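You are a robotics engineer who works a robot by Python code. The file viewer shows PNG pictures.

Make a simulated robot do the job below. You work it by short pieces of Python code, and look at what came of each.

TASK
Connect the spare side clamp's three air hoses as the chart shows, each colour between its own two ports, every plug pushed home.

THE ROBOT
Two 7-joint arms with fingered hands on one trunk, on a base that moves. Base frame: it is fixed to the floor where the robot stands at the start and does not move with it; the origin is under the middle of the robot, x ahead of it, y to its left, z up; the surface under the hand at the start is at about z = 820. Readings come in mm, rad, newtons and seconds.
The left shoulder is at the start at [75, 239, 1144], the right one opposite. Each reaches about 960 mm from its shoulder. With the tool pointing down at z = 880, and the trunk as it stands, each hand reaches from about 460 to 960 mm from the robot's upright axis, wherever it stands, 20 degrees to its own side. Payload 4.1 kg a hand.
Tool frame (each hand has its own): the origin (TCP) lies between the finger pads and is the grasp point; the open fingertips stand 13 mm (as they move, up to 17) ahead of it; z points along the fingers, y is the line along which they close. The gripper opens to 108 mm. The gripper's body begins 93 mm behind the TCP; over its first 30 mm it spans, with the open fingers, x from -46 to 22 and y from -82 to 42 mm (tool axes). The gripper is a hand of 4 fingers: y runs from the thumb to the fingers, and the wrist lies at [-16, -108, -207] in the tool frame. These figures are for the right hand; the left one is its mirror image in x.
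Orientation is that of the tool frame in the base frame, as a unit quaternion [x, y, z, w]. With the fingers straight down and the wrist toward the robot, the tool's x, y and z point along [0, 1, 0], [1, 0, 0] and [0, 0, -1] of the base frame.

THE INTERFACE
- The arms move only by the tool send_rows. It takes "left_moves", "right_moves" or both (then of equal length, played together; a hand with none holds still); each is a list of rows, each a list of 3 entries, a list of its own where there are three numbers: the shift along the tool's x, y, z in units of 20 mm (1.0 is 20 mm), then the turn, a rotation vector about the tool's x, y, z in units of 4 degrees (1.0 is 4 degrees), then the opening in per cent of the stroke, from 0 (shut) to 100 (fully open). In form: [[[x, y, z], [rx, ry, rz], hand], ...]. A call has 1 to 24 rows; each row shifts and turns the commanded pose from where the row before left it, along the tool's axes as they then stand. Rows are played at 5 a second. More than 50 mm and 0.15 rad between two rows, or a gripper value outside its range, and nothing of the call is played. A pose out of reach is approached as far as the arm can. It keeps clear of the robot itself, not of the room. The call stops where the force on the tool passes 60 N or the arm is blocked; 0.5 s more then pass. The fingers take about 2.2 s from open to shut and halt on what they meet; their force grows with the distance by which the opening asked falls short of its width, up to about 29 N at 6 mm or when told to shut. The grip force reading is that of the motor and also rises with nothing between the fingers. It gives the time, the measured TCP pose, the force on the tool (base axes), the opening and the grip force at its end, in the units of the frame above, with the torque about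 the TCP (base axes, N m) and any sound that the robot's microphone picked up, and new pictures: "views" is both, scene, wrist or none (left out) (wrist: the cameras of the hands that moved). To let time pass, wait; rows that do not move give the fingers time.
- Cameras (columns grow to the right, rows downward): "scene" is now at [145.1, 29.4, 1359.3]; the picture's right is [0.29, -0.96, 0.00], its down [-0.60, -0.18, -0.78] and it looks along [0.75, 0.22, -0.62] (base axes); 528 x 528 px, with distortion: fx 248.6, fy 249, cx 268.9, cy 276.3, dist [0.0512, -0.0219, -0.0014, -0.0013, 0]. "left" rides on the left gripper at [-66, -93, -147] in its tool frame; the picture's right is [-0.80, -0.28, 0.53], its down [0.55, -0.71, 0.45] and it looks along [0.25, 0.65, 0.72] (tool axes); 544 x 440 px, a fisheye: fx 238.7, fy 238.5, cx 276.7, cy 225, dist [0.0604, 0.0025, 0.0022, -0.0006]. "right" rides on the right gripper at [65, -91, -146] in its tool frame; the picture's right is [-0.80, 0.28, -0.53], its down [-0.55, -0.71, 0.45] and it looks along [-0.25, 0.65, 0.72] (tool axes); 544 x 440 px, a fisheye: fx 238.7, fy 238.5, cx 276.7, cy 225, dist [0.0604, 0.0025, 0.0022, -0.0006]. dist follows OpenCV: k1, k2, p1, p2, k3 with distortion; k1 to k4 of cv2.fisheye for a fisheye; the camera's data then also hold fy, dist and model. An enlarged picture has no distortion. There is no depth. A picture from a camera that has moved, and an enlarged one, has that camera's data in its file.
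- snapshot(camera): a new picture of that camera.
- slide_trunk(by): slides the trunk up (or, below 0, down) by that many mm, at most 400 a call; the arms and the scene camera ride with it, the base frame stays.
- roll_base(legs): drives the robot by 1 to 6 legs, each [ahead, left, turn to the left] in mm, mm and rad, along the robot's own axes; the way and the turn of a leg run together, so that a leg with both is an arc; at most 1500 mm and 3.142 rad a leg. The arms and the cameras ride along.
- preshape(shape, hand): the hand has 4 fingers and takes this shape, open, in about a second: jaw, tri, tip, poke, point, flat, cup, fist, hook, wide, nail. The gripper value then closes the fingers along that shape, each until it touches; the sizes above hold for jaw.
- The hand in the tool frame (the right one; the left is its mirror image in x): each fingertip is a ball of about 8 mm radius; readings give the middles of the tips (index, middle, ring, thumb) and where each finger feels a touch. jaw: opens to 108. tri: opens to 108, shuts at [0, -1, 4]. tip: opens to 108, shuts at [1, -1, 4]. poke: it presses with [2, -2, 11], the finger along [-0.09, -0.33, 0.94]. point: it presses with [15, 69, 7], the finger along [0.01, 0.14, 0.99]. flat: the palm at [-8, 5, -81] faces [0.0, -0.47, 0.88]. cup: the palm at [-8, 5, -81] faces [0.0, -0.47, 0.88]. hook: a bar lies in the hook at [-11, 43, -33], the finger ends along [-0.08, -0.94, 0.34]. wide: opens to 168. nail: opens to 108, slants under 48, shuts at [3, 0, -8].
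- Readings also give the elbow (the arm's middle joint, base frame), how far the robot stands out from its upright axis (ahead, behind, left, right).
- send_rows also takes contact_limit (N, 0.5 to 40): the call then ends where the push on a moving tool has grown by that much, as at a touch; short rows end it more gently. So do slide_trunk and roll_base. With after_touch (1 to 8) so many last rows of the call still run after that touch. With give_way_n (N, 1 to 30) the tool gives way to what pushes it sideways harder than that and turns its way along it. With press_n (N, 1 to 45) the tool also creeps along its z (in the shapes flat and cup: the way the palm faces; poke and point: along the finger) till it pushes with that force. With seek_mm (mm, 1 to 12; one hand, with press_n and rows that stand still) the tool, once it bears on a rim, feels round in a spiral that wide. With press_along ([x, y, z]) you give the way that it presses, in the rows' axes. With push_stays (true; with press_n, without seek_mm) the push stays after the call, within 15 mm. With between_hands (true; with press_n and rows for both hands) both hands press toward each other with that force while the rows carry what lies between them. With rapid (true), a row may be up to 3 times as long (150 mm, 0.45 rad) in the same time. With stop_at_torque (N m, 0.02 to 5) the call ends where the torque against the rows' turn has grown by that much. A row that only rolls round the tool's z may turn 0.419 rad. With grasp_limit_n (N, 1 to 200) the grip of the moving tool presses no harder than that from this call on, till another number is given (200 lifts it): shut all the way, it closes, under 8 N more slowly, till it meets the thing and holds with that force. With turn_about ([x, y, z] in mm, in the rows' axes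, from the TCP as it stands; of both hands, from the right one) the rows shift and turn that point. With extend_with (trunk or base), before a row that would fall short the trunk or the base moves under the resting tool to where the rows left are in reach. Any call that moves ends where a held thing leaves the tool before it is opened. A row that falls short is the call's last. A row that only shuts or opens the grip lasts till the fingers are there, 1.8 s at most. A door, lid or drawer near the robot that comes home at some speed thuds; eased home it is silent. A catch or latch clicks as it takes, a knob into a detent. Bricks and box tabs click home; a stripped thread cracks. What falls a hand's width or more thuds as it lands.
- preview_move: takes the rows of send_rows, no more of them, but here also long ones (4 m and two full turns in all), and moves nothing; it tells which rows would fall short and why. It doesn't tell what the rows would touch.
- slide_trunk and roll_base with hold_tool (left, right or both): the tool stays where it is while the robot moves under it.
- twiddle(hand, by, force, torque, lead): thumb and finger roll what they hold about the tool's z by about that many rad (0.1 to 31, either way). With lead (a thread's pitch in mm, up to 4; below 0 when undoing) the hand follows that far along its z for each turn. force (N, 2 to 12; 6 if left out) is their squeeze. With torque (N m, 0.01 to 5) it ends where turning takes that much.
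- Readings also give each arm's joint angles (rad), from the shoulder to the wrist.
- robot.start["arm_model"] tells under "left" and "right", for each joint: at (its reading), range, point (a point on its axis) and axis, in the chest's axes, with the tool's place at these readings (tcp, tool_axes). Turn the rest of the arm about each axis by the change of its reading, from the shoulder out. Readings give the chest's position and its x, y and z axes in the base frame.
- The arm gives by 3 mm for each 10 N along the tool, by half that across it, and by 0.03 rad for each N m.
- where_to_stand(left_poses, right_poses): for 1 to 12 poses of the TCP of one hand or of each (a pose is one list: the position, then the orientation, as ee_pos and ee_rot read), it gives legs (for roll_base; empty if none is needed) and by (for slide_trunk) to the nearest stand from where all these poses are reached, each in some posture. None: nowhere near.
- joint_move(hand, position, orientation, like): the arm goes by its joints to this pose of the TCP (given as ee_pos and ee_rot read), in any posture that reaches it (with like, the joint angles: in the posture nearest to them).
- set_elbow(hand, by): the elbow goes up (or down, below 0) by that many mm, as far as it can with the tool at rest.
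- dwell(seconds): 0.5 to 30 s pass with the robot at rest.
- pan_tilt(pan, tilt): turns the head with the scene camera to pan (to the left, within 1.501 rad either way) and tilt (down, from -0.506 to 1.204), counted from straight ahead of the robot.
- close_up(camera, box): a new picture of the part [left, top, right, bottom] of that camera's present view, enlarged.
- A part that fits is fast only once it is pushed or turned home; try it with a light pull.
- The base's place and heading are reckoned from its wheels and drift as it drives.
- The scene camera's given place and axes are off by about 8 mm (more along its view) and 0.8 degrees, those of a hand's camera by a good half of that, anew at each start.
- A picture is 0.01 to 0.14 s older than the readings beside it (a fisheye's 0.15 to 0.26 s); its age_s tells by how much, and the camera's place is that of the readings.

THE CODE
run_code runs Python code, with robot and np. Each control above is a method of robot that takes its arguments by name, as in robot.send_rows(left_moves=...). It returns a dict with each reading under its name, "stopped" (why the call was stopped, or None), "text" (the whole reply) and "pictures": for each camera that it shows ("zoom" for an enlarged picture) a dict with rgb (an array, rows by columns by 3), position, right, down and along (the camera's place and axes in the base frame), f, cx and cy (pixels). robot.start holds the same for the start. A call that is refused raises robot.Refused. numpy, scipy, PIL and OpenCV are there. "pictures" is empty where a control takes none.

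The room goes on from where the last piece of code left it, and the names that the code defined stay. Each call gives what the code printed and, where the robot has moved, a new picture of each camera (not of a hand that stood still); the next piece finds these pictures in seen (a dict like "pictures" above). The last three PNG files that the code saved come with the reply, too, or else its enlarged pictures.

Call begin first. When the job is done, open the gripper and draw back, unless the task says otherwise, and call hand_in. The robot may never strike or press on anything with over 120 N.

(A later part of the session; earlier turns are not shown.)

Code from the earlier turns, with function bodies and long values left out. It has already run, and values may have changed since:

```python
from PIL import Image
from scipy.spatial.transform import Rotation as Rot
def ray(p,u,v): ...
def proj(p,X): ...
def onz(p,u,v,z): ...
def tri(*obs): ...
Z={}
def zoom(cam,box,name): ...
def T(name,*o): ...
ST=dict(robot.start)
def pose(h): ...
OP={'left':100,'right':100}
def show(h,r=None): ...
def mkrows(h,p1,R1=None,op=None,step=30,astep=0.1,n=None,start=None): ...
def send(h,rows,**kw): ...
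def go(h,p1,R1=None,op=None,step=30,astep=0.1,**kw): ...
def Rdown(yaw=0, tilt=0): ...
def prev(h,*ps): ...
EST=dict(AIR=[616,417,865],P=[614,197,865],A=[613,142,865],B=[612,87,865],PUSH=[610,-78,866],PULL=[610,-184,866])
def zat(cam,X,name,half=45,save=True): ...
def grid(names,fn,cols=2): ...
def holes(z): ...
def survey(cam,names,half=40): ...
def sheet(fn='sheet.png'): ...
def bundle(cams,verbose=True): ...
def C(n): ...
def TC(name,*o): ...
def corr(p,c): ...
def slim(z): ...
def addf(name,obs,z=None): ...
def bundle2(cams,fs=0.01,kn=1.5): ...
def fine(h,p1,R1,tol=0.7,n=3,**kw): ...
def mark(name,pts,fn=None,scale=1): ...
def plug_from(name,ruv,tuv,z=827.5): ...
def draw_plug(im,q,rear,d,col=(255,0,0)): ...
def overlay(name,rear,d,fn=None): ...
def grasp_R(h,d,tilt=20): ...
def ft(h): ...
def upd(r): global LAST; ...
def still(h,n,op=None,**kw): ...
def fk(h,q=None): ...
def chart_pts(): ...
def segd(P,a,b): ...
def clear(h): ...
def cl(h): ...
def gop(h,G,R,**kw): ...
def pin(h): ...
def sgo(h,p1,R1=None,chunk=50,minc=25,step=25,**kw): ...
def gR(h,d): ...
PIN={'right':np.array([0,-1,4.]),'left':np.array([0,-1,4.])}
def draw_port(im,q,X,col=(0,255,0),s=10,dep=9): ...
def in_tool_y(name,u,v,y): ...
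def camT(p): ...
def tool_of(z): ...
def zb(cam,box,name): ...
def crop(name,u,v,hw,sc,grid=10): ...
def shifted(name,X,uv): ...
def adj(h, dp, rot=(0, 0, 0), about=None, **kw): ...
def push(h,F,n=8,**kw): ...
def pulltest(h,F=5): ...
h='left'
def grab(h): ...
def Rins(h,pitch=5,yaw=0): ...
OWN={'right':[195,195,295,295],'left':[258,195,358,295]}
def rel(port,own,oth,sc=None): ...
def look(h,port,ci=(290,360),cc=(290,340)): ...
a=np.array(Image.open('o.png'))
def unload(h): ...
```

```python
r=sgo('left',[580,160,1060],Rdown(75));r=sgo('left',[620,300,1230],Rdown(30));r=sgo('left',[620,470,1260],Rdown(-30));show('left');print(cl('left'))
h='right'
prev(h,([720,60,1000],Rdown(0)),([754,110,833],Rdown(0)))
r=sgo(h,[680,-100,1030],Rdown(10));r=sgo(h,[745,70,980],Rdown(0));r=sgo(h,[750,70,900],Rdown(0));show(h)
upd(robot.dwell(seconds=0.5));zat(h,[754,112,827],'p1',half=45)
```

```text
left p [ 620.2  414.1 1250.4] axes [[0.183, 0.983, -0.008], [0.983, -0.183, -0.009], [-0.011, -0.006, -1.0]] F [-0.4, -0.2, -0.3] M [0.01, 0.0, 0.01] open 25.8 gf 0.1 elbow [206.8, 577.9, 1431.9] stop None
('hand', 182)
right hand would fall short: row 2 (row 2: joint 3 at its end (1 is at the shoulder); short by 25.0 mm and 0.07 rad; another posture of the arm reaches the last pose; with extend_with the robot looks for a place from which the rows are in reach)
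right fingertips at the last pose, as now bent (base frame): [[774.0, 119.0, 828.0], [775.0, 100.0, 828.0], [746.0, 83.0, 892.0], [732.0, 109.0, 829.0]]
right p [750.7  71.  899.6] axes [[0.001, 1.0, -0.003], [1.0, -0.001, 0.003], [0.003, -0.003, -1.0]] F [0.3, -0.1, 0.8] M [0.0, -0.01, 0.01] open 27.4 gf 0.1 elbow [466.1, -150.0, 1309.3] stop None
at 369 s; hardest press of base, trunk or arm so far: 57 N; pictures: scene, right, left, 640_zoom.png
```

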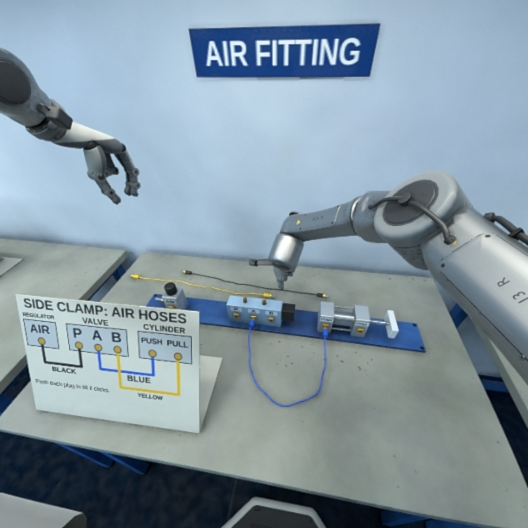

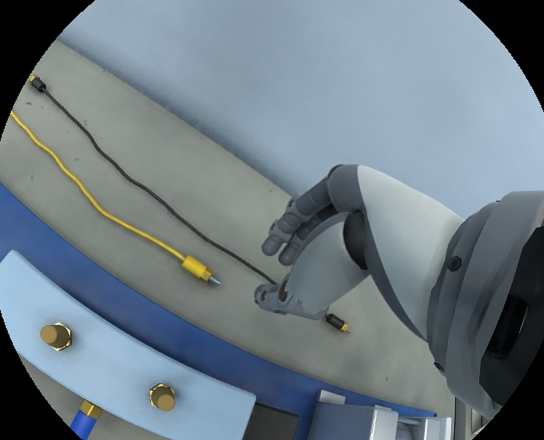

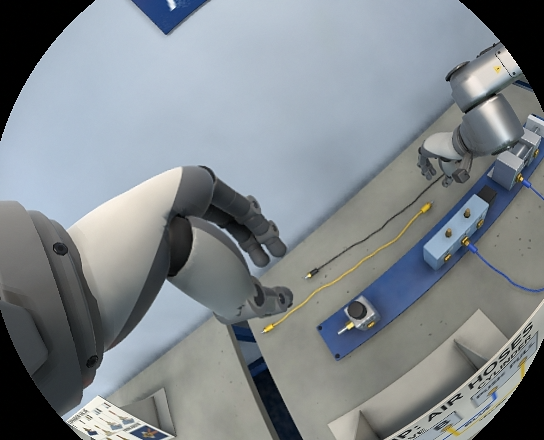

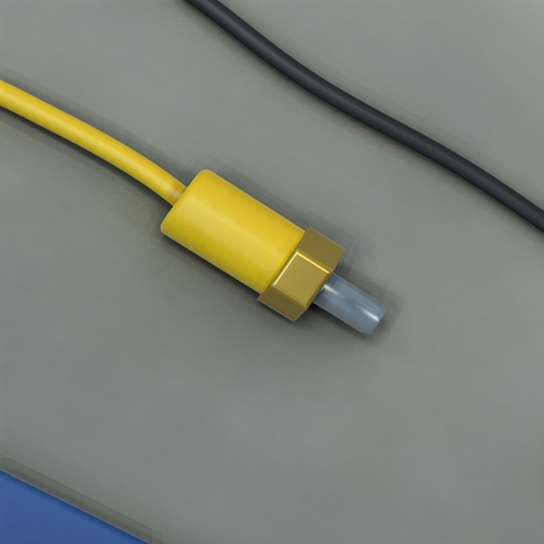

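```python
def sgo(h,p1,R1=None,minc=25,step=25,**kw):
    p0,R0=pose(h);R1=R0 if R1 is None else R1;p1=np.array(p1,float);rv=(R0.inv()*R1).as_rotvec()
    s=0.;L=max(np.linalg.norm(p1-p0),np.linalg.norm(rv)*250,1e-6);r=None;c0=1e9
    while s<1:
        k,c=cl(h)
        if c<minc+15 and k in('fore','upper'):
            upd(robot.set_elbow(hand=h,by=80));k,c=cl(h);print('elbow up',k,c)
        if c<minc and s>0 and c<c0-1: print('CLEARANCE STOP',k,c);return dict(stopped='clearance')
        c0=c
        s=min(1,s+max(15,(c-minc)*0.7)/L)
        r=go(h,p0+(p1-p0)*s,R0*Rot.from_rotvec(rv*s),step=step,**kw)
        if r['stopped']:return r
        if np.linalg.norm(pose(h)[0]-(p0+(p1-p0)*s))>10: print('FELL SHORT',r['text'][-350:]);return dict(stopped='short')
    return r
rear,d=plug_from('p1',(181,199),(376,319));overlay('p1',rear,d)
Rg=gR(h,-d);G=rear+d*13
r=gop(h,G+[0,0,25],Rg,step=15);show(h)
upd(robot.dwell(seconds=0.5));zat(h,G,'p3',half=50);overlay('p3',rear,d)
prev(h,(G+[0,0,4],Rg),([730,-40,950],Rdown(0)),([600,-140,970],Rdown(45)),([530,-190,900],Rdown(90)),([530,-190,835],Rdown(90)))
```

```text
rear [750.04 136.68 827.5 ] tip [748.14  94.27 827.5 ] len 42.5 heading -92.6
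right p [749.8 124.  856.7] axes [[0.048, 0.999, -0.003], [0.999, -0.048, 0.003], [0.003, -0.003, -1.0]] F [-0.2, -1.5, -0.5] M [0.01, -0.04, 0.0] open 27.4 gf 0.0 elbow [441.7, -97.2, 1243.2] stop None
every row is in reach
right fingertips at the last pose, as now bent (base frame): [[522.0, -171.0, 831.0], [541.0, -170.0, 831.0], [558.0, -199.0, 895.0], [532.0, -213.0, 832.0]]
at 372 s; hardest press of base, trunk or arm so far: 57 N; pictures: scene, right, p1_o.png, p3_o.png
```

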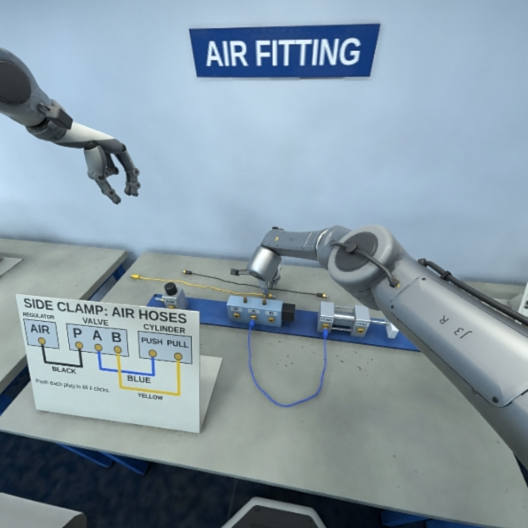

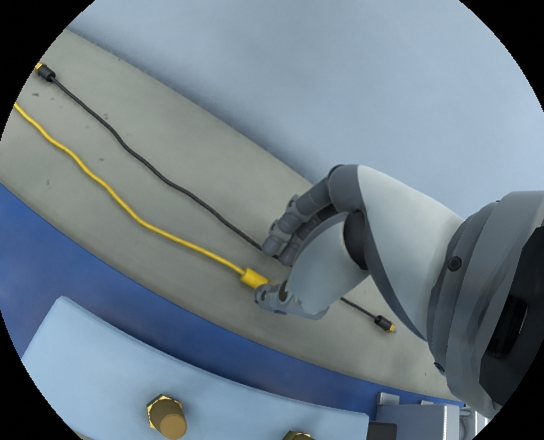

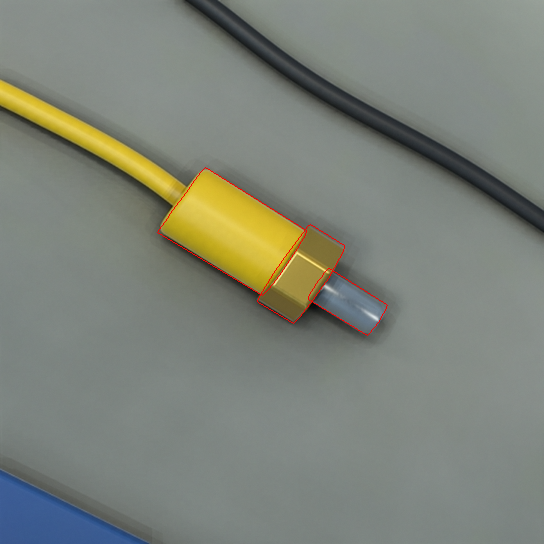

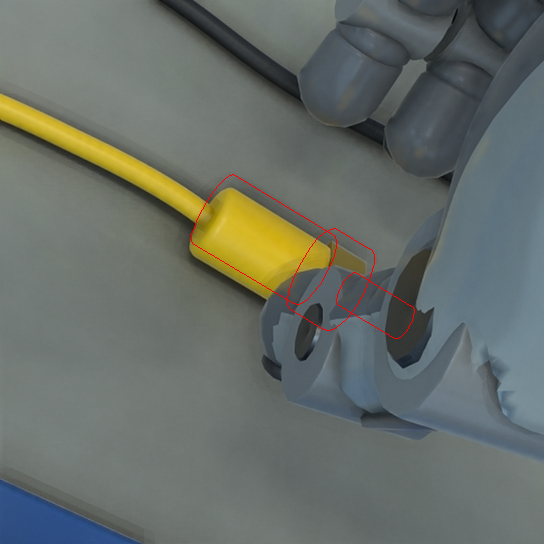

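```python
r=gop(h,G+[-1,0,5],Rg,step=5,op=22,contact_limit=3);show(h)
r=grab(h)
if not r['stopped']:
    zb(h,[215,215,315,315],'c1')
    r=go(h,[745,60,900],Rdown(0),step=20);ft(h)
if not r['stopped']:
    r=go(h,[735,-130,960],Rdown(0),step=25);ft(h);show(h)
zb(h,[215,215,315,315],'c2')
```

```text
right p [749.3 123.8 837.3] axes [[0.04, 0.999, 0.003], [0.999, -0.04, -0.003], [-0.003, 0.003, -1.0]] F [0.1, 0.4, -0.2] M [-0.02, -0.02, 0.0] open 22.1 gf 0.1 elbow [438.6, -100.7, 1213.6] stop None
right p [750.8 123.8 833.8] axes [[0.045, 0.999, 0.004], [0.999, -0.045, -0.002], [-0.001, 0.004, -1.0]] F [-0.5, -0.2, 5.5] M [0.03, 0.06, -0.01] open 24.2 gf 0.0 elbow [436.0, -99.4, 1208.6] stop None
  tips [9.8, 20.0, 4.0] [-1.2, -20.8, 2.7] touch [[6.7, 21.1, 12.9], None, None, [2.4, -23.9, 12.6]] meanF [-0.36, -0.64, 6.29] open 24.2 gf 0.0
  tips [9.0, 7.8, 4.7] [-0.1, -16.1, 4.2] touch [[8.9, 3.2, 4.9], [-10.0, 3.8, 7.2], None, [1.1, -14.5, 7.6]] meanF [-2.29, -0.53, 8.86] open 4.3 gf 14.4
  tips [10.0, 9.0, 4.7] [0.6, -15.7, 3.8] touch [[10.3, 3.3, 4.7], [-9.2, 5.0, 6.5], None, [-0.7, -9.7, 5.3]] meanF None open 3.9 gf 8.0
  tips [10.0, 9.0, 4.7] [0.6, -15.7, 3.8] touch [[9.2, 3.2, 4.4], [-9.1, 4.7, 7.5], None, [-0.7, -8.5, 4.9]] meanF None open 4.7 gf 8.1
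  tips [10.2, 7.4, 5.2] [0.6, -15.7, 3.8] touch [[10.2, 2.7, 5.2], [-8.9, 4.5, 6.9], None, [-0.2, -8.6, 5.9]] meanF None open 3.4 gf 8.2
right p [ 736.  -129.3  959.6] axes [[0.0, 1.0, -0.003], [1.0, 0.0, 0.0], [0.0, -0.003, -1.0]] F [-0.4, 0.2, -0.4] M [-0.02, 0.0, -0.04] open 3.4 gf 8.2 elbow [452.5, -349.6, 1370.7] stop None
at 382 s; hardest press of base, trunk or arm so far: 57 N; pictures: scene, right, 652_zoom.png, 655_zoom.png
```

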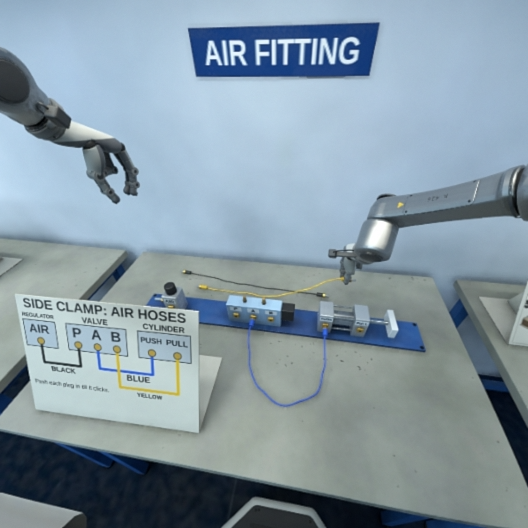

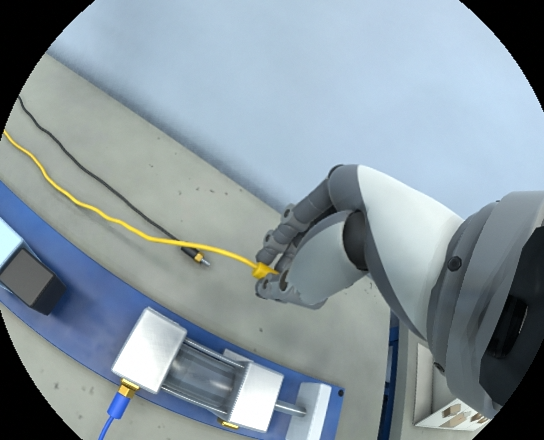

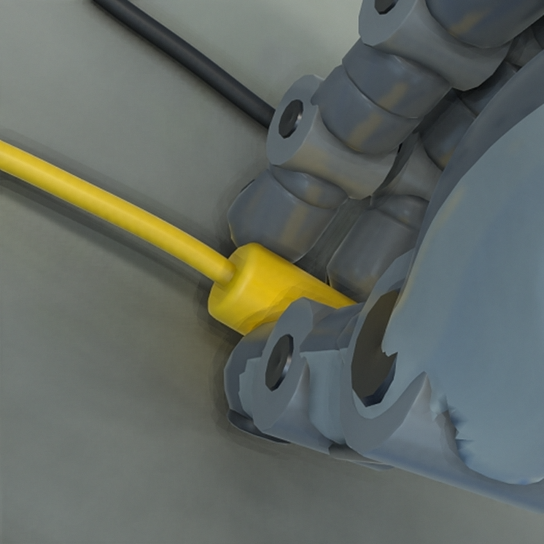

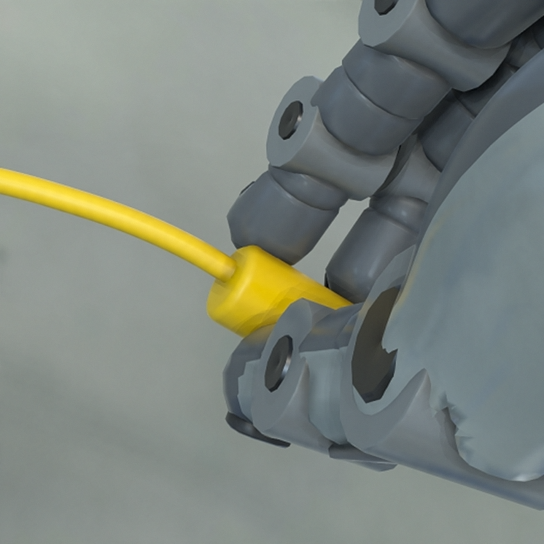

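```python
for p_,yw in (([620,-110,1010],-10),([510,-130,980],-20),([480,-190,900],-10)):
    r=go(h,p_,Rdown(yw),step=25);ft(h);print(r[h+'_ft_force'])
    if r['stopped']:break
show(h);zb(h,[215,215,315,315],'c2')
```

```text
tips [10.2, 7.4, 5.2] [0.6, -15.7, 3.8] touch [[9.4, 2.6, 4.7], [-9.7, 3.9, 6.9], None, [0.1, -9.4, 5.2]] meanF None open 3.9 gf 8.0
[-0.8, 0.7, -1.0]
  tips [10.2, 7.4, 5.2] [0.6, -15.7, 3.8] touch [[9.9, 3.0, 5.9], [-9.3, 3.7, 6.9], None, [0.7, -9.3, 5.1]] meanF None open 3.9 gf 7.6
[0.9, -1.1, 0.0]
  tips [10.2, 7.4, 5.2] [0.6, -15.7, 3.8] touch [[10.1, 3.0, 5.5], [-8.9, 4.2, 7.1], None, [-0.6, -8.9, 4.7]] meanF None open 3.9 gf 7.6
[-0.4, -0.3, -1.0]
right p [ 481.9 -191.3  901.6] axes [[0.176, 0.984, -0.003], [0.984, -0.176, -0.003], [-0.003, -0.003, -1.0]] F [-0.4, -0.3, -1.0] M [-0.01, -0.02, -0.01] open 3.9 gf 7.6 elbow [432.5, -398.9, 1360.3] stop None
at 387 s; hardest press of base, trunk or arm so far: 57 N; pictures: scene, right, 660_zoom.png
```

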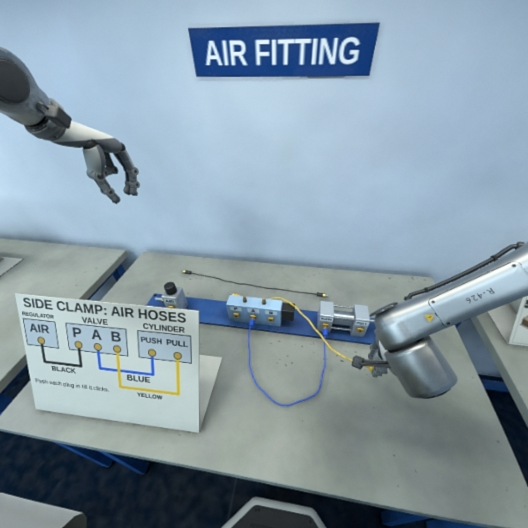

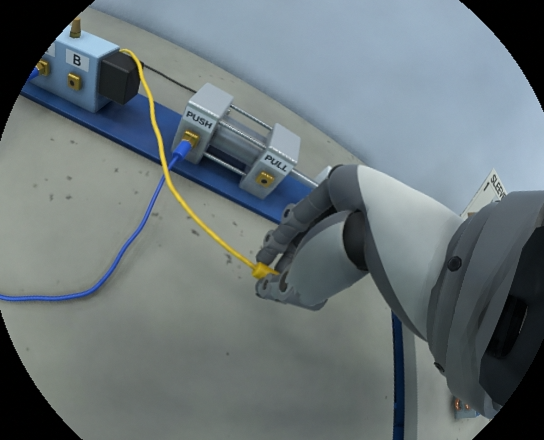

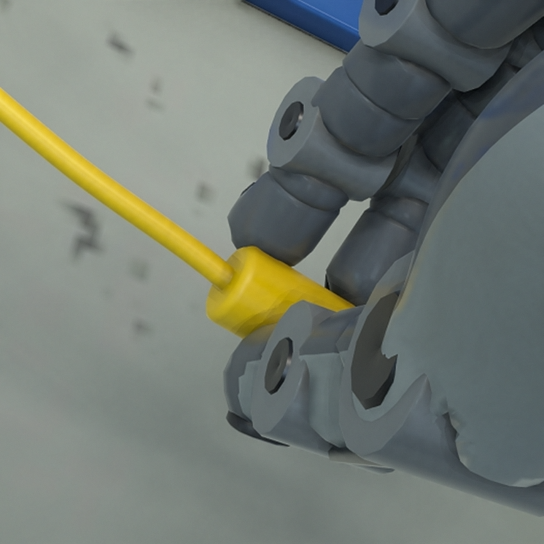

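```python
zat('left',[700,130,850],'v1',half=60);zat('scene',[680,80,880],'v2',half=50)
```

```text
at 387 s; hardest press of base, trunk or arm so far: 57 N; pictures: 663_zoom.png, 665_zoom.png
```

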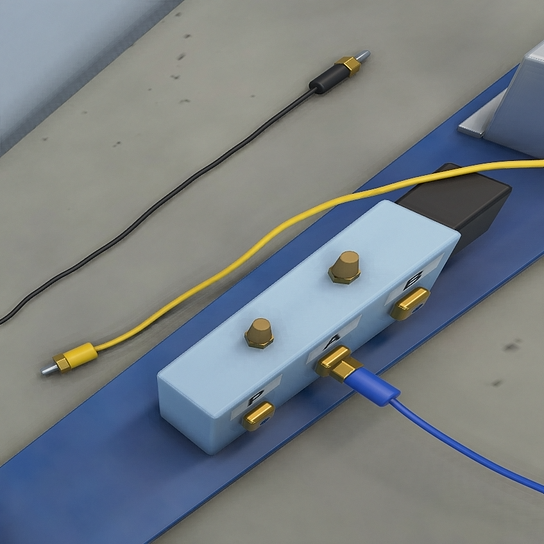

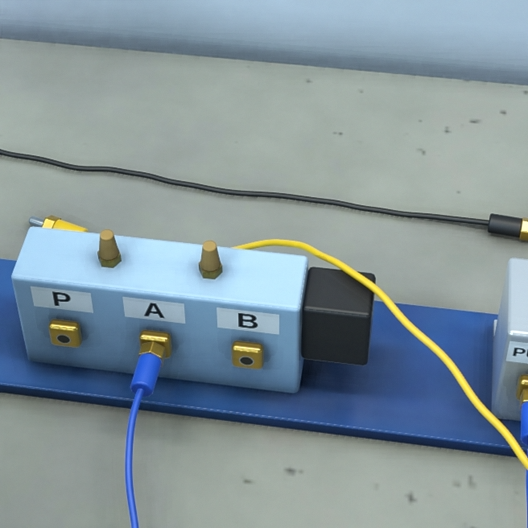

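```python
def putdown(h,op=24,up=60):
    p,R=pose(h)
    r=go(h,[p[0],p[1],841],R,step=20)
    r=go(h,[p[0],p[1],830],R,step=3,contact_limit=2);print('down at',pose(h)[0])
    r=still(h,1,op=op);p,R=pose(h);r=go(h,p+[0,0,up],R,step=20)
r=go(h,[490,-200,860],Rdown(10),step=20);putdown(h)
r=sgo(h,[560,-300,1000],Rdown(40));r=sgo(h,[640,-290,970],Rdown(60))
a=onz(C('v1'),78,356,827.5);print(a)
h='left'
prev(h,([700,330,1100],Rdown(5)),(a+[0,40,75],Rdown(0)),(a+[0,0,5],Rdown(0)),([720,200,1020],Rdown(0)),([560,50,1020],Rdown(-30)),([530,50,835],Rdown(-55)))
r=sgo(h,[700,350,1100],Rdown(5));r=sgo(h,a+[0,40,75],Rdown(0));show(h);print(clear(h))
upd(robot.dwell(seconds=0.5));zat(h,a,'p1',half=45)
```

```text
STOPPED stopped in row 4 (right hand): the force on the tool changed by as much as was asked; the commanded pose now lies on the row's line, as far along as the tool got
down at [ 488.9 -199.6  835.7]
FELL SHORT -0.349]
trunk travel left (down, up): [-794.0, 146.0]
robot x, y, heading: [-1.0, 2.0, -0.0]
stands out: [687.0, 289.0, 654.0, 546.0]
chest position: [5.5, -0.1, 1287.3]
chest axes: [[1.0, 0.0011, -0.0037], [-0.0011, 1.0, -0.0008], [0.0037, 0.0008, 1.0]]
head pan, tilt: [0.152, 0.749]
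hardest press of base, trunk or arm so far: 57 N
stops so far: 1
[728.   229.93 827.5 ]
every row is in reach
left fingertips at the last pose, as now bent (base frame): [[535.0, 28.0, 832.0], [550.0, 38.0, 832.0], [549.0, 71.0, 896.0], [519.0, 67.0, 832.0]]
left p [729.3 270.  902.8] axes [[-0.006, 1.0, 0.0], [1.0, 0.006, -0.006], [-0.006, -0.0, -1.0]] F [-0.5, -0.3, -0.5] M [0.0, 0.03, -0.02] open 25.8 gf 0.1 elbow [394.6, 467.8, 1282.3] stop None
{'upper': np.float64(133.30916847124607), 'fore': np.float64(83.57933710063779), 'wrist': np.float64(96.56869806158957), 'cam': np.float64(148.49347798918856), 'hand': np.float64(143.25042889715513)}
at 404 s; hardest press of base, trunk or arm so far: 57 N; pictures: scene, right, left, 681_zoom.png
```

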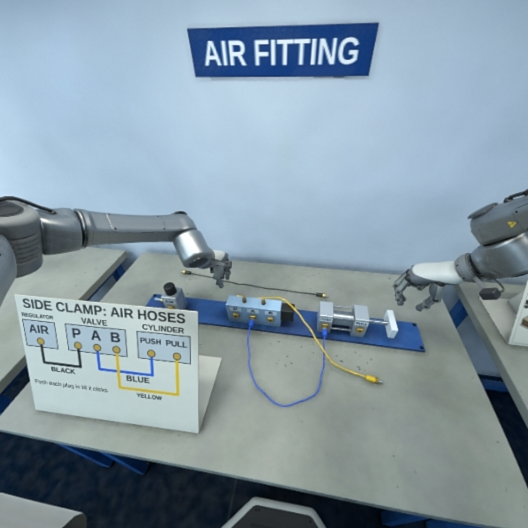

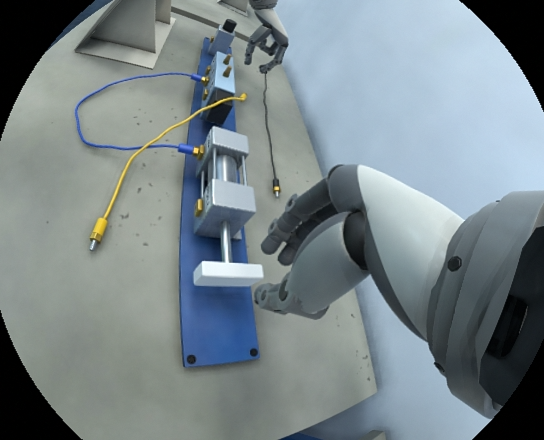

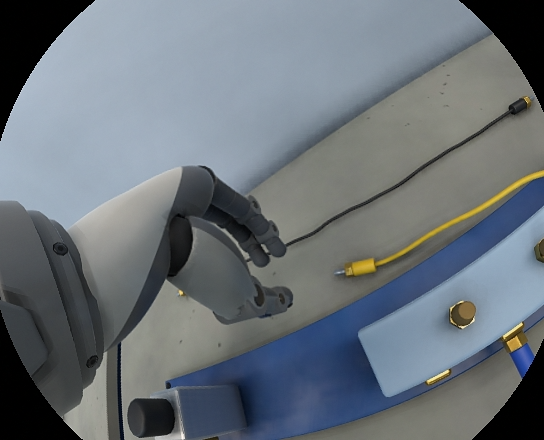

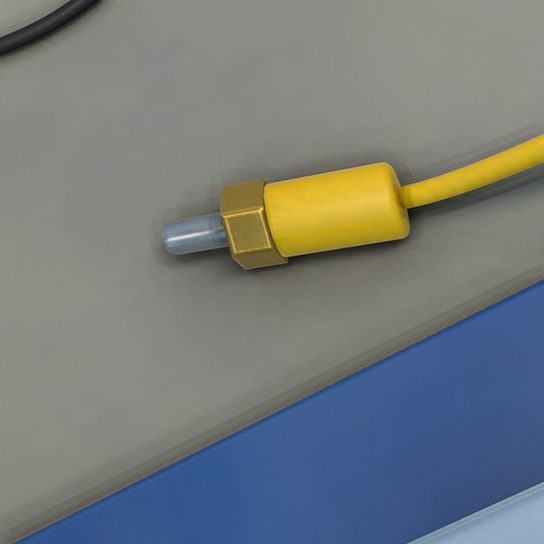

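```python
rear,d=plug_from('p1',(398,200),(167,240));overlay('p1',rear,d)
print('plate edge',onz(C('p1'),280,412,832),onz(C('p1'),520,295,832))
Rg=gR(h,-d);G=rear+d*13
r=sgo(h,G+[0,0,40]-Rg.apply(PIN[h]),Rg,step=15);r=gop(h,G+[0,0,20],Rg,step=5,op=22,contact_limit=3);show(h);print(clear(h))
upd(robot.dwell(seconds=0.5));zat(h,G,'p3',half=50);overlay('p3',rear,d);zat('right',[680,230,900],'v1',half=35);Image.fromarray(Z['v1']['rgb']).save('v1.png')
```

```text
rear [721.51 198.93 827.5 ] tip [736.26 238.97 827.5 ] len 42.7 heading 69.8
plate edge [697.61 234.46 832.  ] [696.83 191.43 832.  ]
left p [726.6 211.9 852.3] axes [[0.341, 0.94, -0.001], [0.94, -0.341, 0.002], [0.001, -0.002, -1.0]] F [0.4, 0.4, 0.6] M [-0.03, 0.01, 0.01] open 23.4 gf 0.0 elbow [406.3, 440.8, 1241.1] stop None
{'upper': np.float64(91.68649038339242), 'fore': np.float64(56.83633777255693), 'wrist': np.float64(105.3133694231006), 'cam': np.float64(148.98496343231125), 'hand': np.float64(160.78427155253348)}
at 409 s; hardest press of base, trunk or arm so far: 57 N; pictures: scene, left, p1_o.png, p3_o.png, v1.png
```

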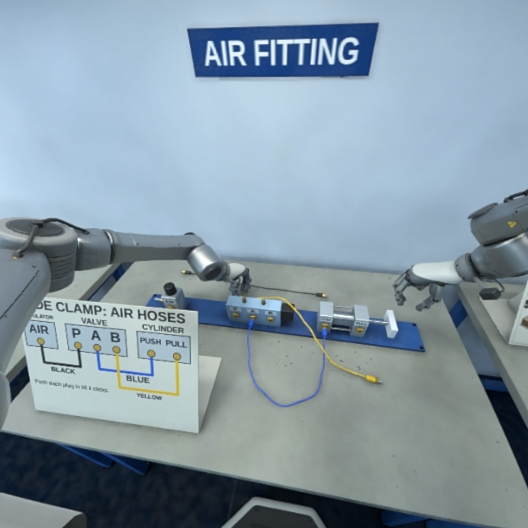

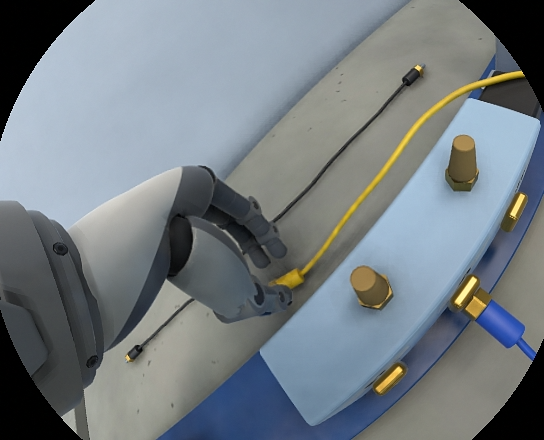

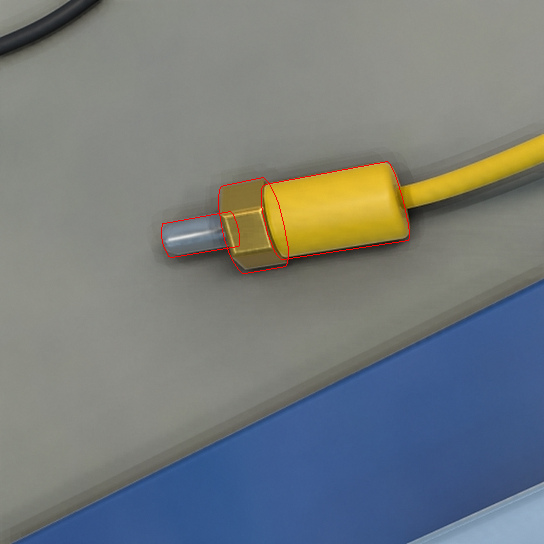

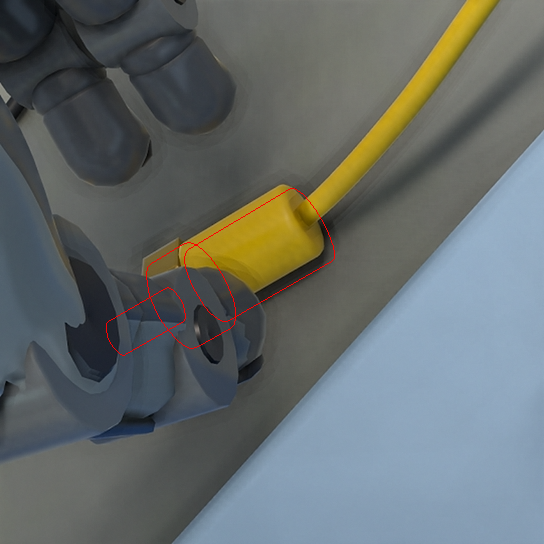

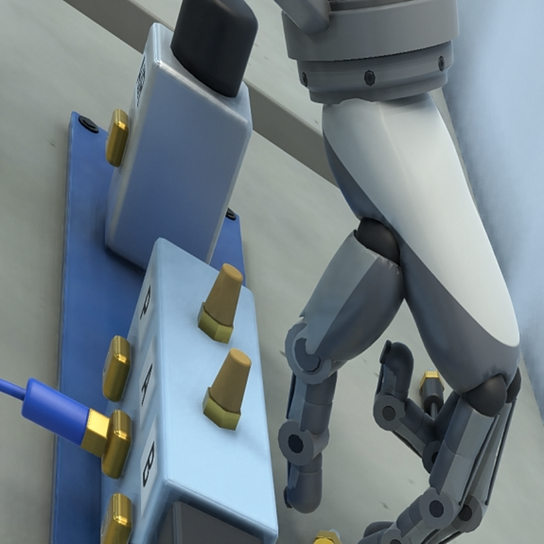

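```python
r=gop(h,G+Rg.apply([0,2.5,0])+[0,0,5],Rg,step=4,op=20,contact_limit=3);show(h);print(cl(h))
if not r['stopped'] or pose(h)[0][2]<838:
    r=grab(h)
    zb(h,[238,215,338,315],'c1')
    if not r['stopped']:
        r=go(h,[735,190,930],Rg,step=20);ft(h)
    if not r['stopped']:
        r=go(h,[700,130,1030],Rg,step=25);ft(h);show(h);print(cl(h))
    zb(h,[238,215,338,315],'c2')
```

```text
left p [728.2 209.3 834.2] axes [[0.348, 0.937, 0.006], [0.937, -0.348, -0.005], [-0.003, 0.008, -1.0]] F [-1.0, 0.3, 0.1] M [-0.02, -0.02, -0.01] open 21.9 gf 0.0 elbow [409.1, 434.4, 1228.2] stop None
('fore', 45)
left p [729.7 208.7 833.2] axes [[0.348, 0.937, 0.004], [0.938, -0.348, -0.002], [-0.001, 0.004, -1.0]] F [-0.1, 1.2, 8.6] M [-0.05, 0.02, -0.03] open 21.4 gf 0.0 elbow [408.3, 430.2, 1226.6] stop None
  tips [-10.1, 18.5, 4.0] [1.2, -21.0, 2.5] touch [[-10.0, 19.0, 13.6], None, None, [-2.8, -22.9, 12.9]] meanF [-0.6, 0.88, 6.36] open 21.4 gf 0.0
  tips [-10.2, 11.1, 4.7] [0.6, -12.8, 3.0] touch [[-9.6, 8.0, 9.3], [10.5, 5.5, 6.2], None, [0.2, -7.7, 4.9]] meanF [1.27, 0.51, 7.98] open 6.6 gf 14.3
  tips [-9.4, 11.4, 5.3] [-0.1, -13.8, 3.3] touch [[-9.8, 4.6, 4.9], [9.6, 5.1, 6.0], None, [0.0, -8.4, 5.6]] meanF None open 6.3 gf 8.4
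  tips [-10.1, 10.6, 4.6] [-0.1, -13.8, 3.3] touch [[-10.0, 4.3, 6.5], [9.3, 5.3, 6.8], None, [0.1, -8.4, 5.5]] meanF None open 5.9 gf 8.1
  tips [-10.1, 10.6, 4.6] [-0.1, -13.8, 3.3] touch [[-10.3, 4.6, 5.8], [10.6, 4.7, 7.1], None, [-0.1, -8.1, 5.0]] meanF None open 5.9 gf 8.4
left p [ 697.9  131.6 1030.3] axes [[0.348, 0.938, 0.002], [0.938, -0.348, 0.001], [0.002, 0.001, -1.0]] F [0.3, -0.1, -0.1] M [0.0, 0.0, -0.02] open 5.9 gf 8.4 elbow [415.0, 441.7, 1348.4] stop None
('wrist', 139)
at 417 s; hardest press of base, trunk or arm so far: 57 N; pictures: scene, left, 697_zoom.png, 700_zoom.png
```

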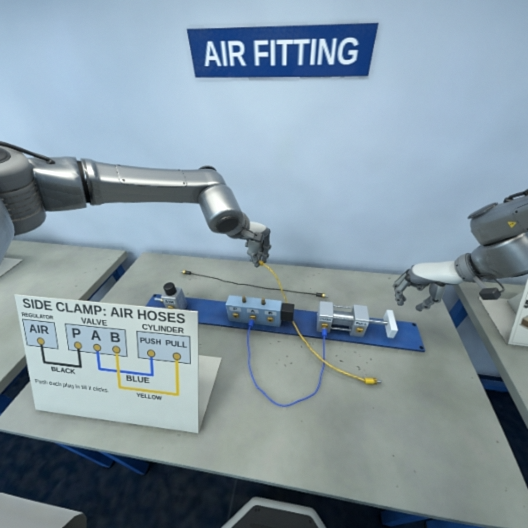

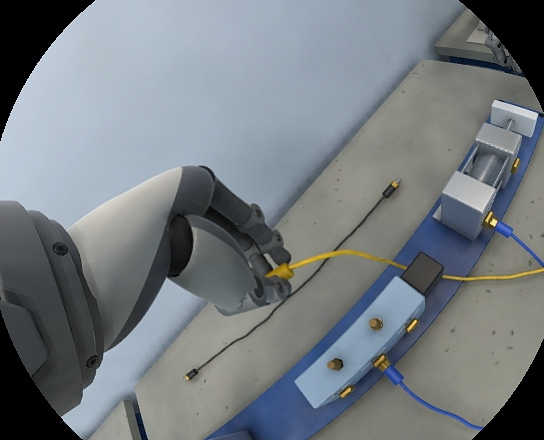

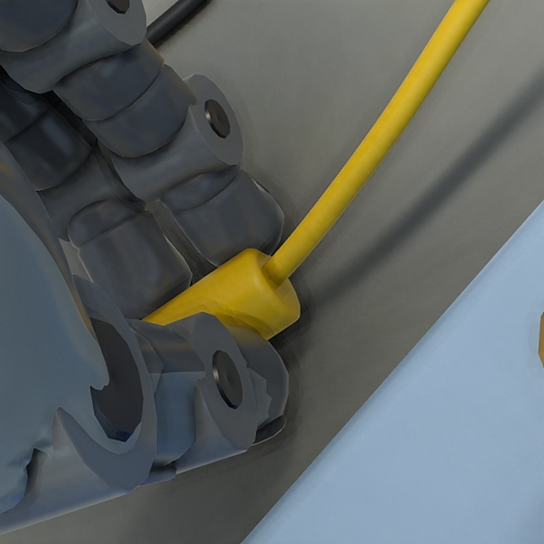

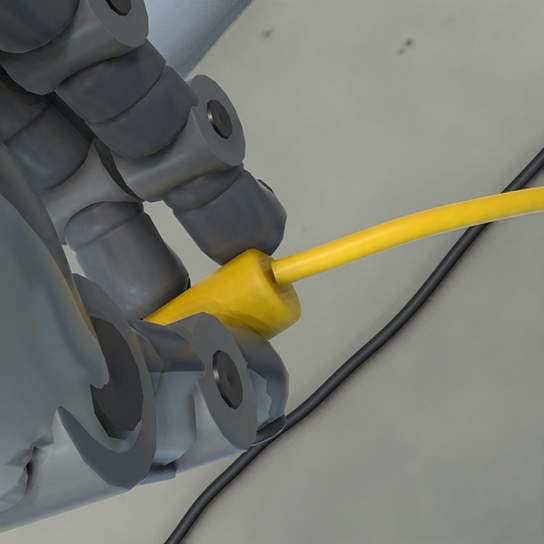

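```python
upd(robot.set_elbow(hand=h,by=100))
for p_,yw in (([660,20,1070],-35),([565,10,1040],-65),([545,15,900],-80)):
    r=sgo(h,p_,Rdown(yw),minc=30);ft(h);print(pose(h)[0],ST['left_elbow'],cl(h))
    if r['stopped']:break
zb(h,[238,215,338,315],'c2')
```

```text
tips [-10.1, 10.6, 4.6] [-0.1, -13.8, 3.3] touch [[-10.1, 5.2, 6.5], [10.0, 5.8, 6.2], None, [0.9, -8.0, 5.3]] meanF None open 5.9 gf 7.9
[ 659.7   17.1 1069.7] [431.1, 324.9, 1467.2] ('wrist', 185)
FELL SHORT  -6.109]
trunk travel left (down, up): [-802.0, 138.0]
robot x, y, heading: [-1.0, 2.0, -0.0]
stands out: [701.0, 289.0, 490.0, 486.0]
chest position: [6.4, 0.2, 1292.2]
chest axes: [[1.0, 0.0012, -0.0049], [-0.0012, 1.0, 0.0003], [0.0049, -0.0003, 1.0]]
head pan, tilt: [0.152, 0.749]
hardest press of base, trunk or arm so far: 57 N
stops so far: 1
  tips [-10.1, 10.6, 4.6] [-0.1, -13.8, 3.3] touch [[-10.1, 4.7, 5.7], [10.5, 5.4, 5.2], None, [-0.3, -8.3, 5.3]] meanF None open 6.8 gf 8.2
[ 583.9   13.9 1045.5] [427.0, 412.9, 1361.9] ('wrist', 134)
at 424 s; hardest press of base, trunk or arm so far: 57 N; pictures: scene, left, 707_zoom.png
```

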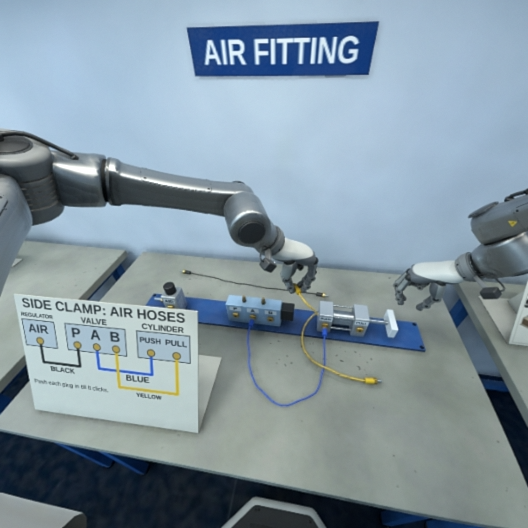

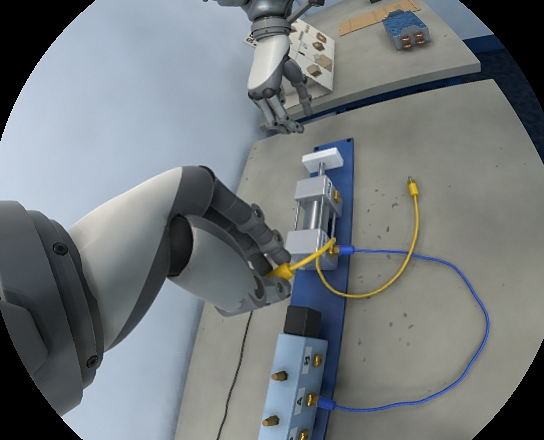

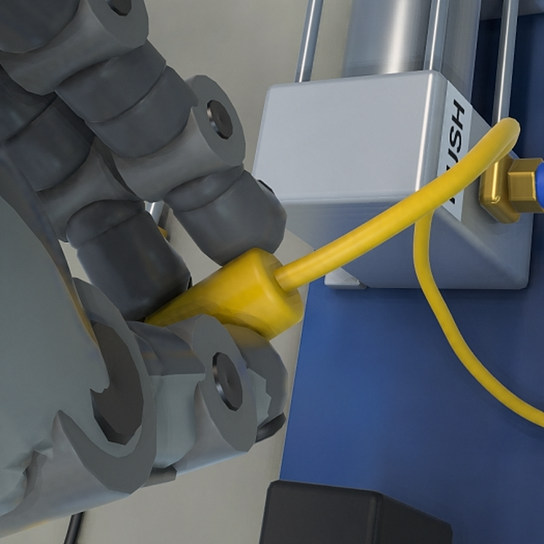

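```python
r=go(h,[540,0,1045],Rdown(-30));upd(robot.set_elbow(hand=h,by=120));print(pose(h)[0],ST['left_elbow'],cl(h))
for p_,yw in (([420,-30,1000],-10),([410,-30,900],-10),([490,0,870],-10)):
    r=sgo(h,p_,Rdown(yw),minc=35);ft(h);print(pose(h)[0],ST['left_elbow'],cl(h))
    if r['stopped']:break
zb(h,[238,215,338,315],'c2')
```

```text
[ 540.5    0.6 1044.9] [426.2, 291.3, 1497.7] ('wrist', 139)
  tips [-10.1, 10.6, 4.6] [-0.1, -13.8, 3.3] touch [[-9.7, 4.4, 7.0], [9.9, 5.1, 6.6], None, [-0.4, -7.9, 4.9]] meanF None open 6.8 gf 8.0
[420.  -30.9 998.2] [455.3, 196.4, 1434.4] ('hand', 183)
  tips [-10.8, 10.1, 5.1] [-0.1, -13.8, 3.3] touch [[-9.1, 4.4, 7.1], [10.2, 5.1, 5.7], None, [-0.7, -8.1, 4.2]] meanF None open 6.5 gf 8.0
[411.7 -30.8 901.2] [471.8, 172.3, 1344.9] ('fore', 159)
  tips [-10.8, 10.1, 5.1] [0.1, -13.0, 2.5] touch [[-10.0, 4.5, 7.2], [8.9, 5.1, 5.4], None, [0.6, -8.3, 5.1]] meanF None open 5.7 gf 8.2
[490.9   0.  869.3] [474.7, 222.4, 1343.4] ('fore', 102)
at 434 s; hardest press of base, trunk or arm so far: 57 N; pictures: scene, left, 716_zoom.png
```

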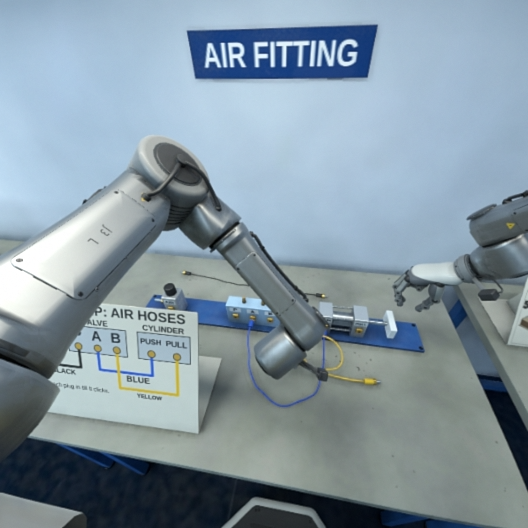

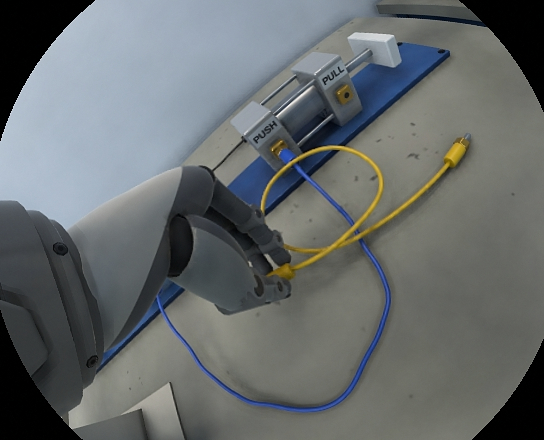

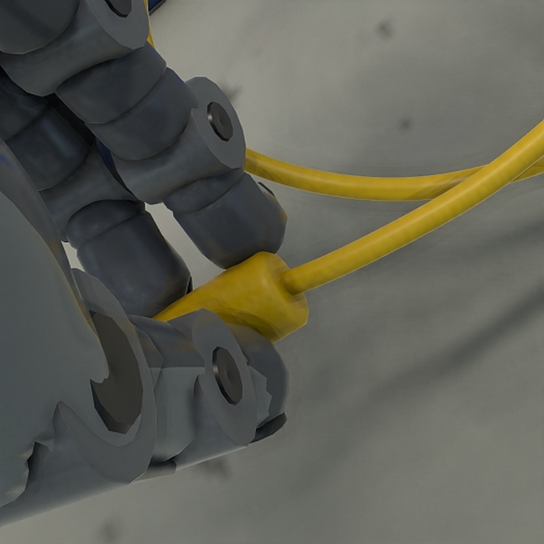

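```python
r=go(h,[480,30,860],Rdown(-10),step=15);print(cl(h));putdown(h,up=70);print(cl(h))
upd(robot.dwell(seconds=1))
zat(h,[480,30,827],'p1',half=45);zat('right',[520,-70,840],'v1',half=80)
```

```text
('fore', 78)
STOPPED stopped in row 4 (left hand): the force on the tool changed by as much as was asked; the commanded pose now lies on the row's line, as far along as the tool got
down at [479.6  29.7 835.8]
('wrist', 90)
at 441 s; hardest press of base, trunk or arm so far: 57 N; pictures: scene, left, 725_zoom.png, 727_zoom.png
```

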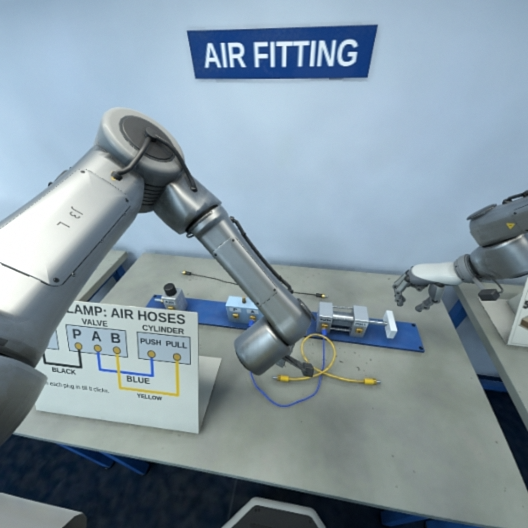

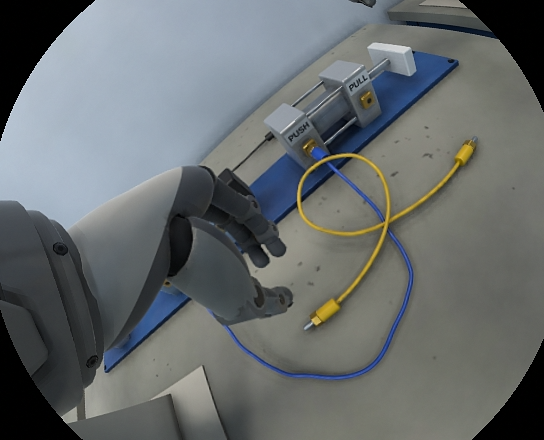

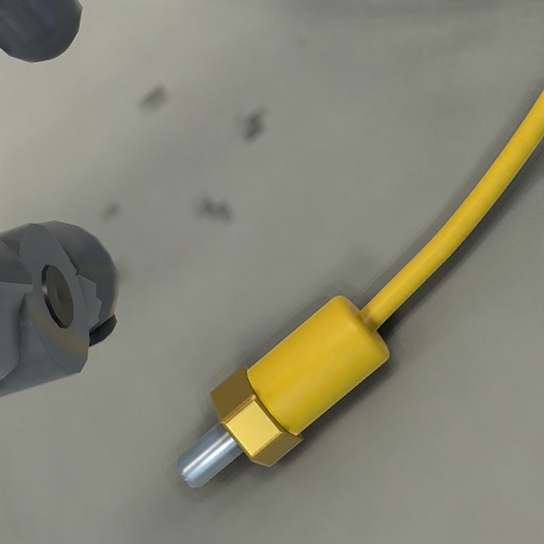

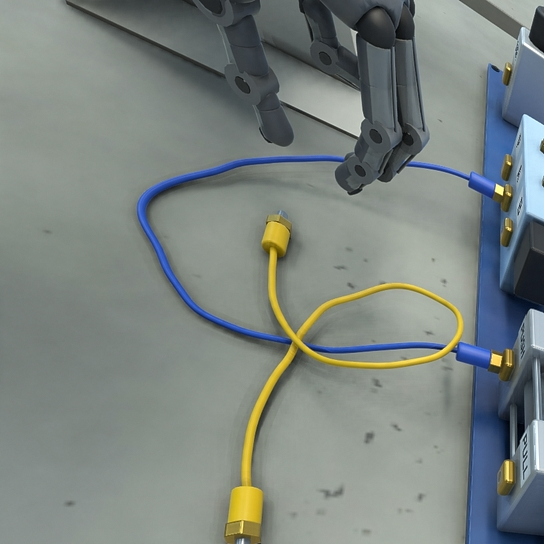

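```python
rear,d=plug_from('p1',(364,327),(189,473))
Rg=gR(h,d);G=rear+d*13
prev(h,([500,20,950],Rdown(90)),(G+[0,0,60],Rg),(G+[0,0,4],Rg),([450,-80,1150],Rg),([400,-120,1000],Rg),([400,20,900],Rdown(160)),([530,70,850],Rdown(95)))
r=sgo(h,[500,20,950],Rdown(90));r=sgo(h,G+[0,-20,70],Rg);show(h);print(cl(h))
upd(robot.dwell(seconds=0.5));zat(h,G,'p3',half=50);overlay('p3',rear,d)
```

```text
rear [454.31  18.09 827.5 ] tip [453.18  60.11 827.5 ] len 42.0 heading 91.5
every row is in reach
left fingertips at the last pose, as now bent (base frame): [[538.0, 91.0, 846.0], [520.0, 88.0, 846.0], [504.0, 59.0, 910.0], [531.0, 47.0, 847.0]]
left p [456.7  10.9 897.8] axes [[0.028, -1.0, 0.0], [-1.0, -0.028, 0.0], [0.0, -0.0, -1.0]] F [-0.2, -0.2, 0.6] M [0.02, 0.04, 0.0] open 27.2 gf 0.0 elbow [459.2, 294.4, 1218.6] stop None
('fore', 46)
at 457 s; hardest press of base, trunk or arm so far: 57 N; pictures: scene, left, p3_o.png
```

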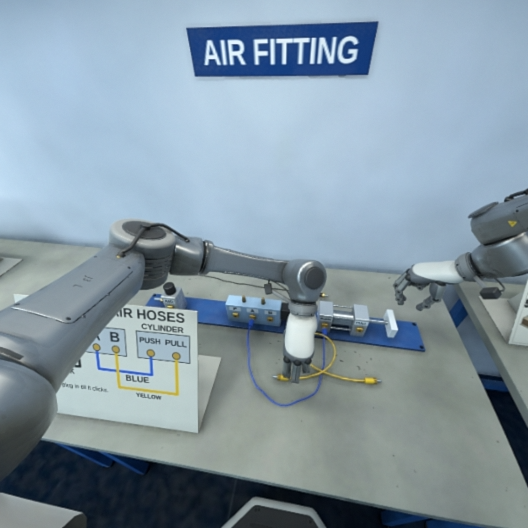

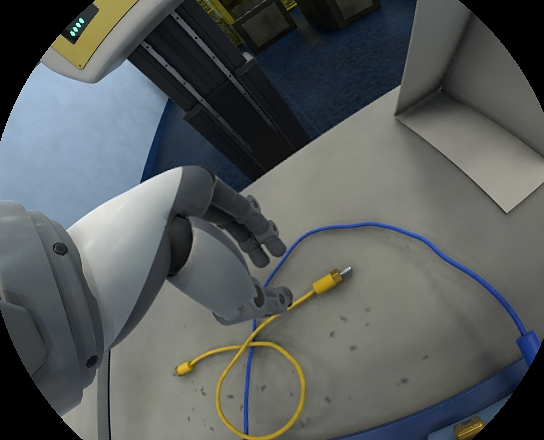

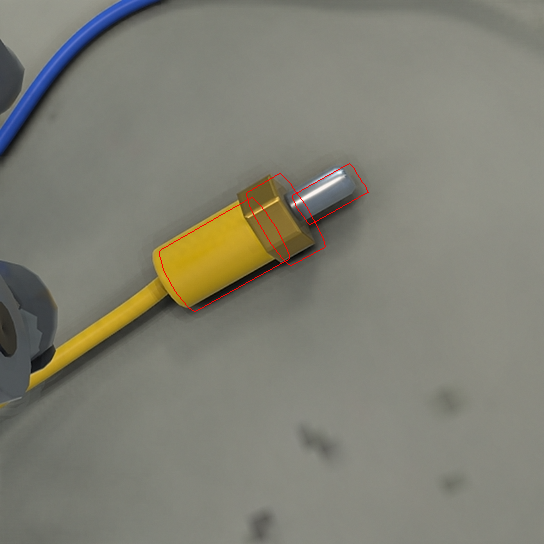

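```python
upd(robot.set_elbow(hand=h,by=130));print(ST['left_elbow'],cl(h))
rear,d=plug_from('p3',(170,279),(351,180));Rg=gR(h,d);G=rear+d*13
r=sgo(h,G+[0,0,25]-Rg.apply(PIN[h]),Rg,step=15,minc=35);print(ST['left_elbow'],cl(h))
if not r['stopped'] and cl(h)[1]>50:
    r=gop(h,G+[0,0,5],Rg,step=5,op=22,contact_limit=3);print(ST['left_elbow'],cl(h))
    r=grab(h);zb(h,OWN[h],'c1')
    for p_ in ([450,20,930],[430,-40,1180]):
        if r['stopped']:break
        r=go(h,p_,Rg,step=30);ft(h);print(ST['left_elbow'],cl(h))
    zb(h,OWN[h],'c2')
```

```text
[474.3, 220.4, 1345.6] ('cam', 127)
rear [453.38  16.24 827.5 ] tip [452.92  58.93 827.5 ] len 42.7 heading 90.6
[473.3, 238.2, 1302.2] ('fore', 91)
[477.3, 241.6, 1278.0] ('fore', 78)
left p [452.7  27.1 833. ] axes [[0.008, -1.0, 0.006], [-1.0, -0.008, 0.0], [0.0, -0.006, -1.0]] F [-0.3, 0.8, 9.2] M [0.08, -0.03, 0.01] open 23.2 gf 0.1 elbow [473.1, 242.6, 1276.0] stop None
  tips [-9.1, 18.0, 3.8] [-0.2, -17.4, 1.5] touch [[-12.5, 17.9, 13.0], [14.2, 17.0, 12.3], None, [-4.1, -20.2, 12.5]] meanF [-0.36, 0.76, 6.14] open 23.2 gf 0.1
  tips [-8.6, 13.0, 3.8] [-0.7, -12.5, 3.3] touch [[-8.7, 11.0, 8.3], [9.7, 5.9, 4.9], None, [0.1, -7.2, 4.9]] meanF [-1.84, 0.08, 8.23] open 11.0 gf 13.7
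  tips [-9.2, 13.0, 4.7] [0.1, -12.7, 2.7] touch [[-10.1, 8.1, 7.2], [9.2, 5.7, 6.4], None, [0.4, -7.7, 4.8]] meanF None open 8.1 gf 8.4
  tips [-8.9, 13.2, 4.1] [0.1, -12.7, 2.7] touch [[-10.2, 8.7, 6.2], [9.0, 5.4, 5.2], None, [0.6, -7.3, 4.8]] meanF None open 9.9 gf 7.8
[470.8, 252.0, 1351.6] ('cam', 114)
  tips [-10.0, 13.9, 3.5] [0.1, -12.7, 2.7] touch [[-9.8, 8.8, 6.4], [9.2, 5.5, 5.1], None, [0.7, -6.9, 5.2]] meanF None open 10.3 gf 8.6
[428.8, 245.3, 1503.9] ('hand', 218)
at 469 s; hardest press of base, trunk or arm so far: 57 N; pictures: scene, left, 756_zoom.png, 759_zoom.png
```

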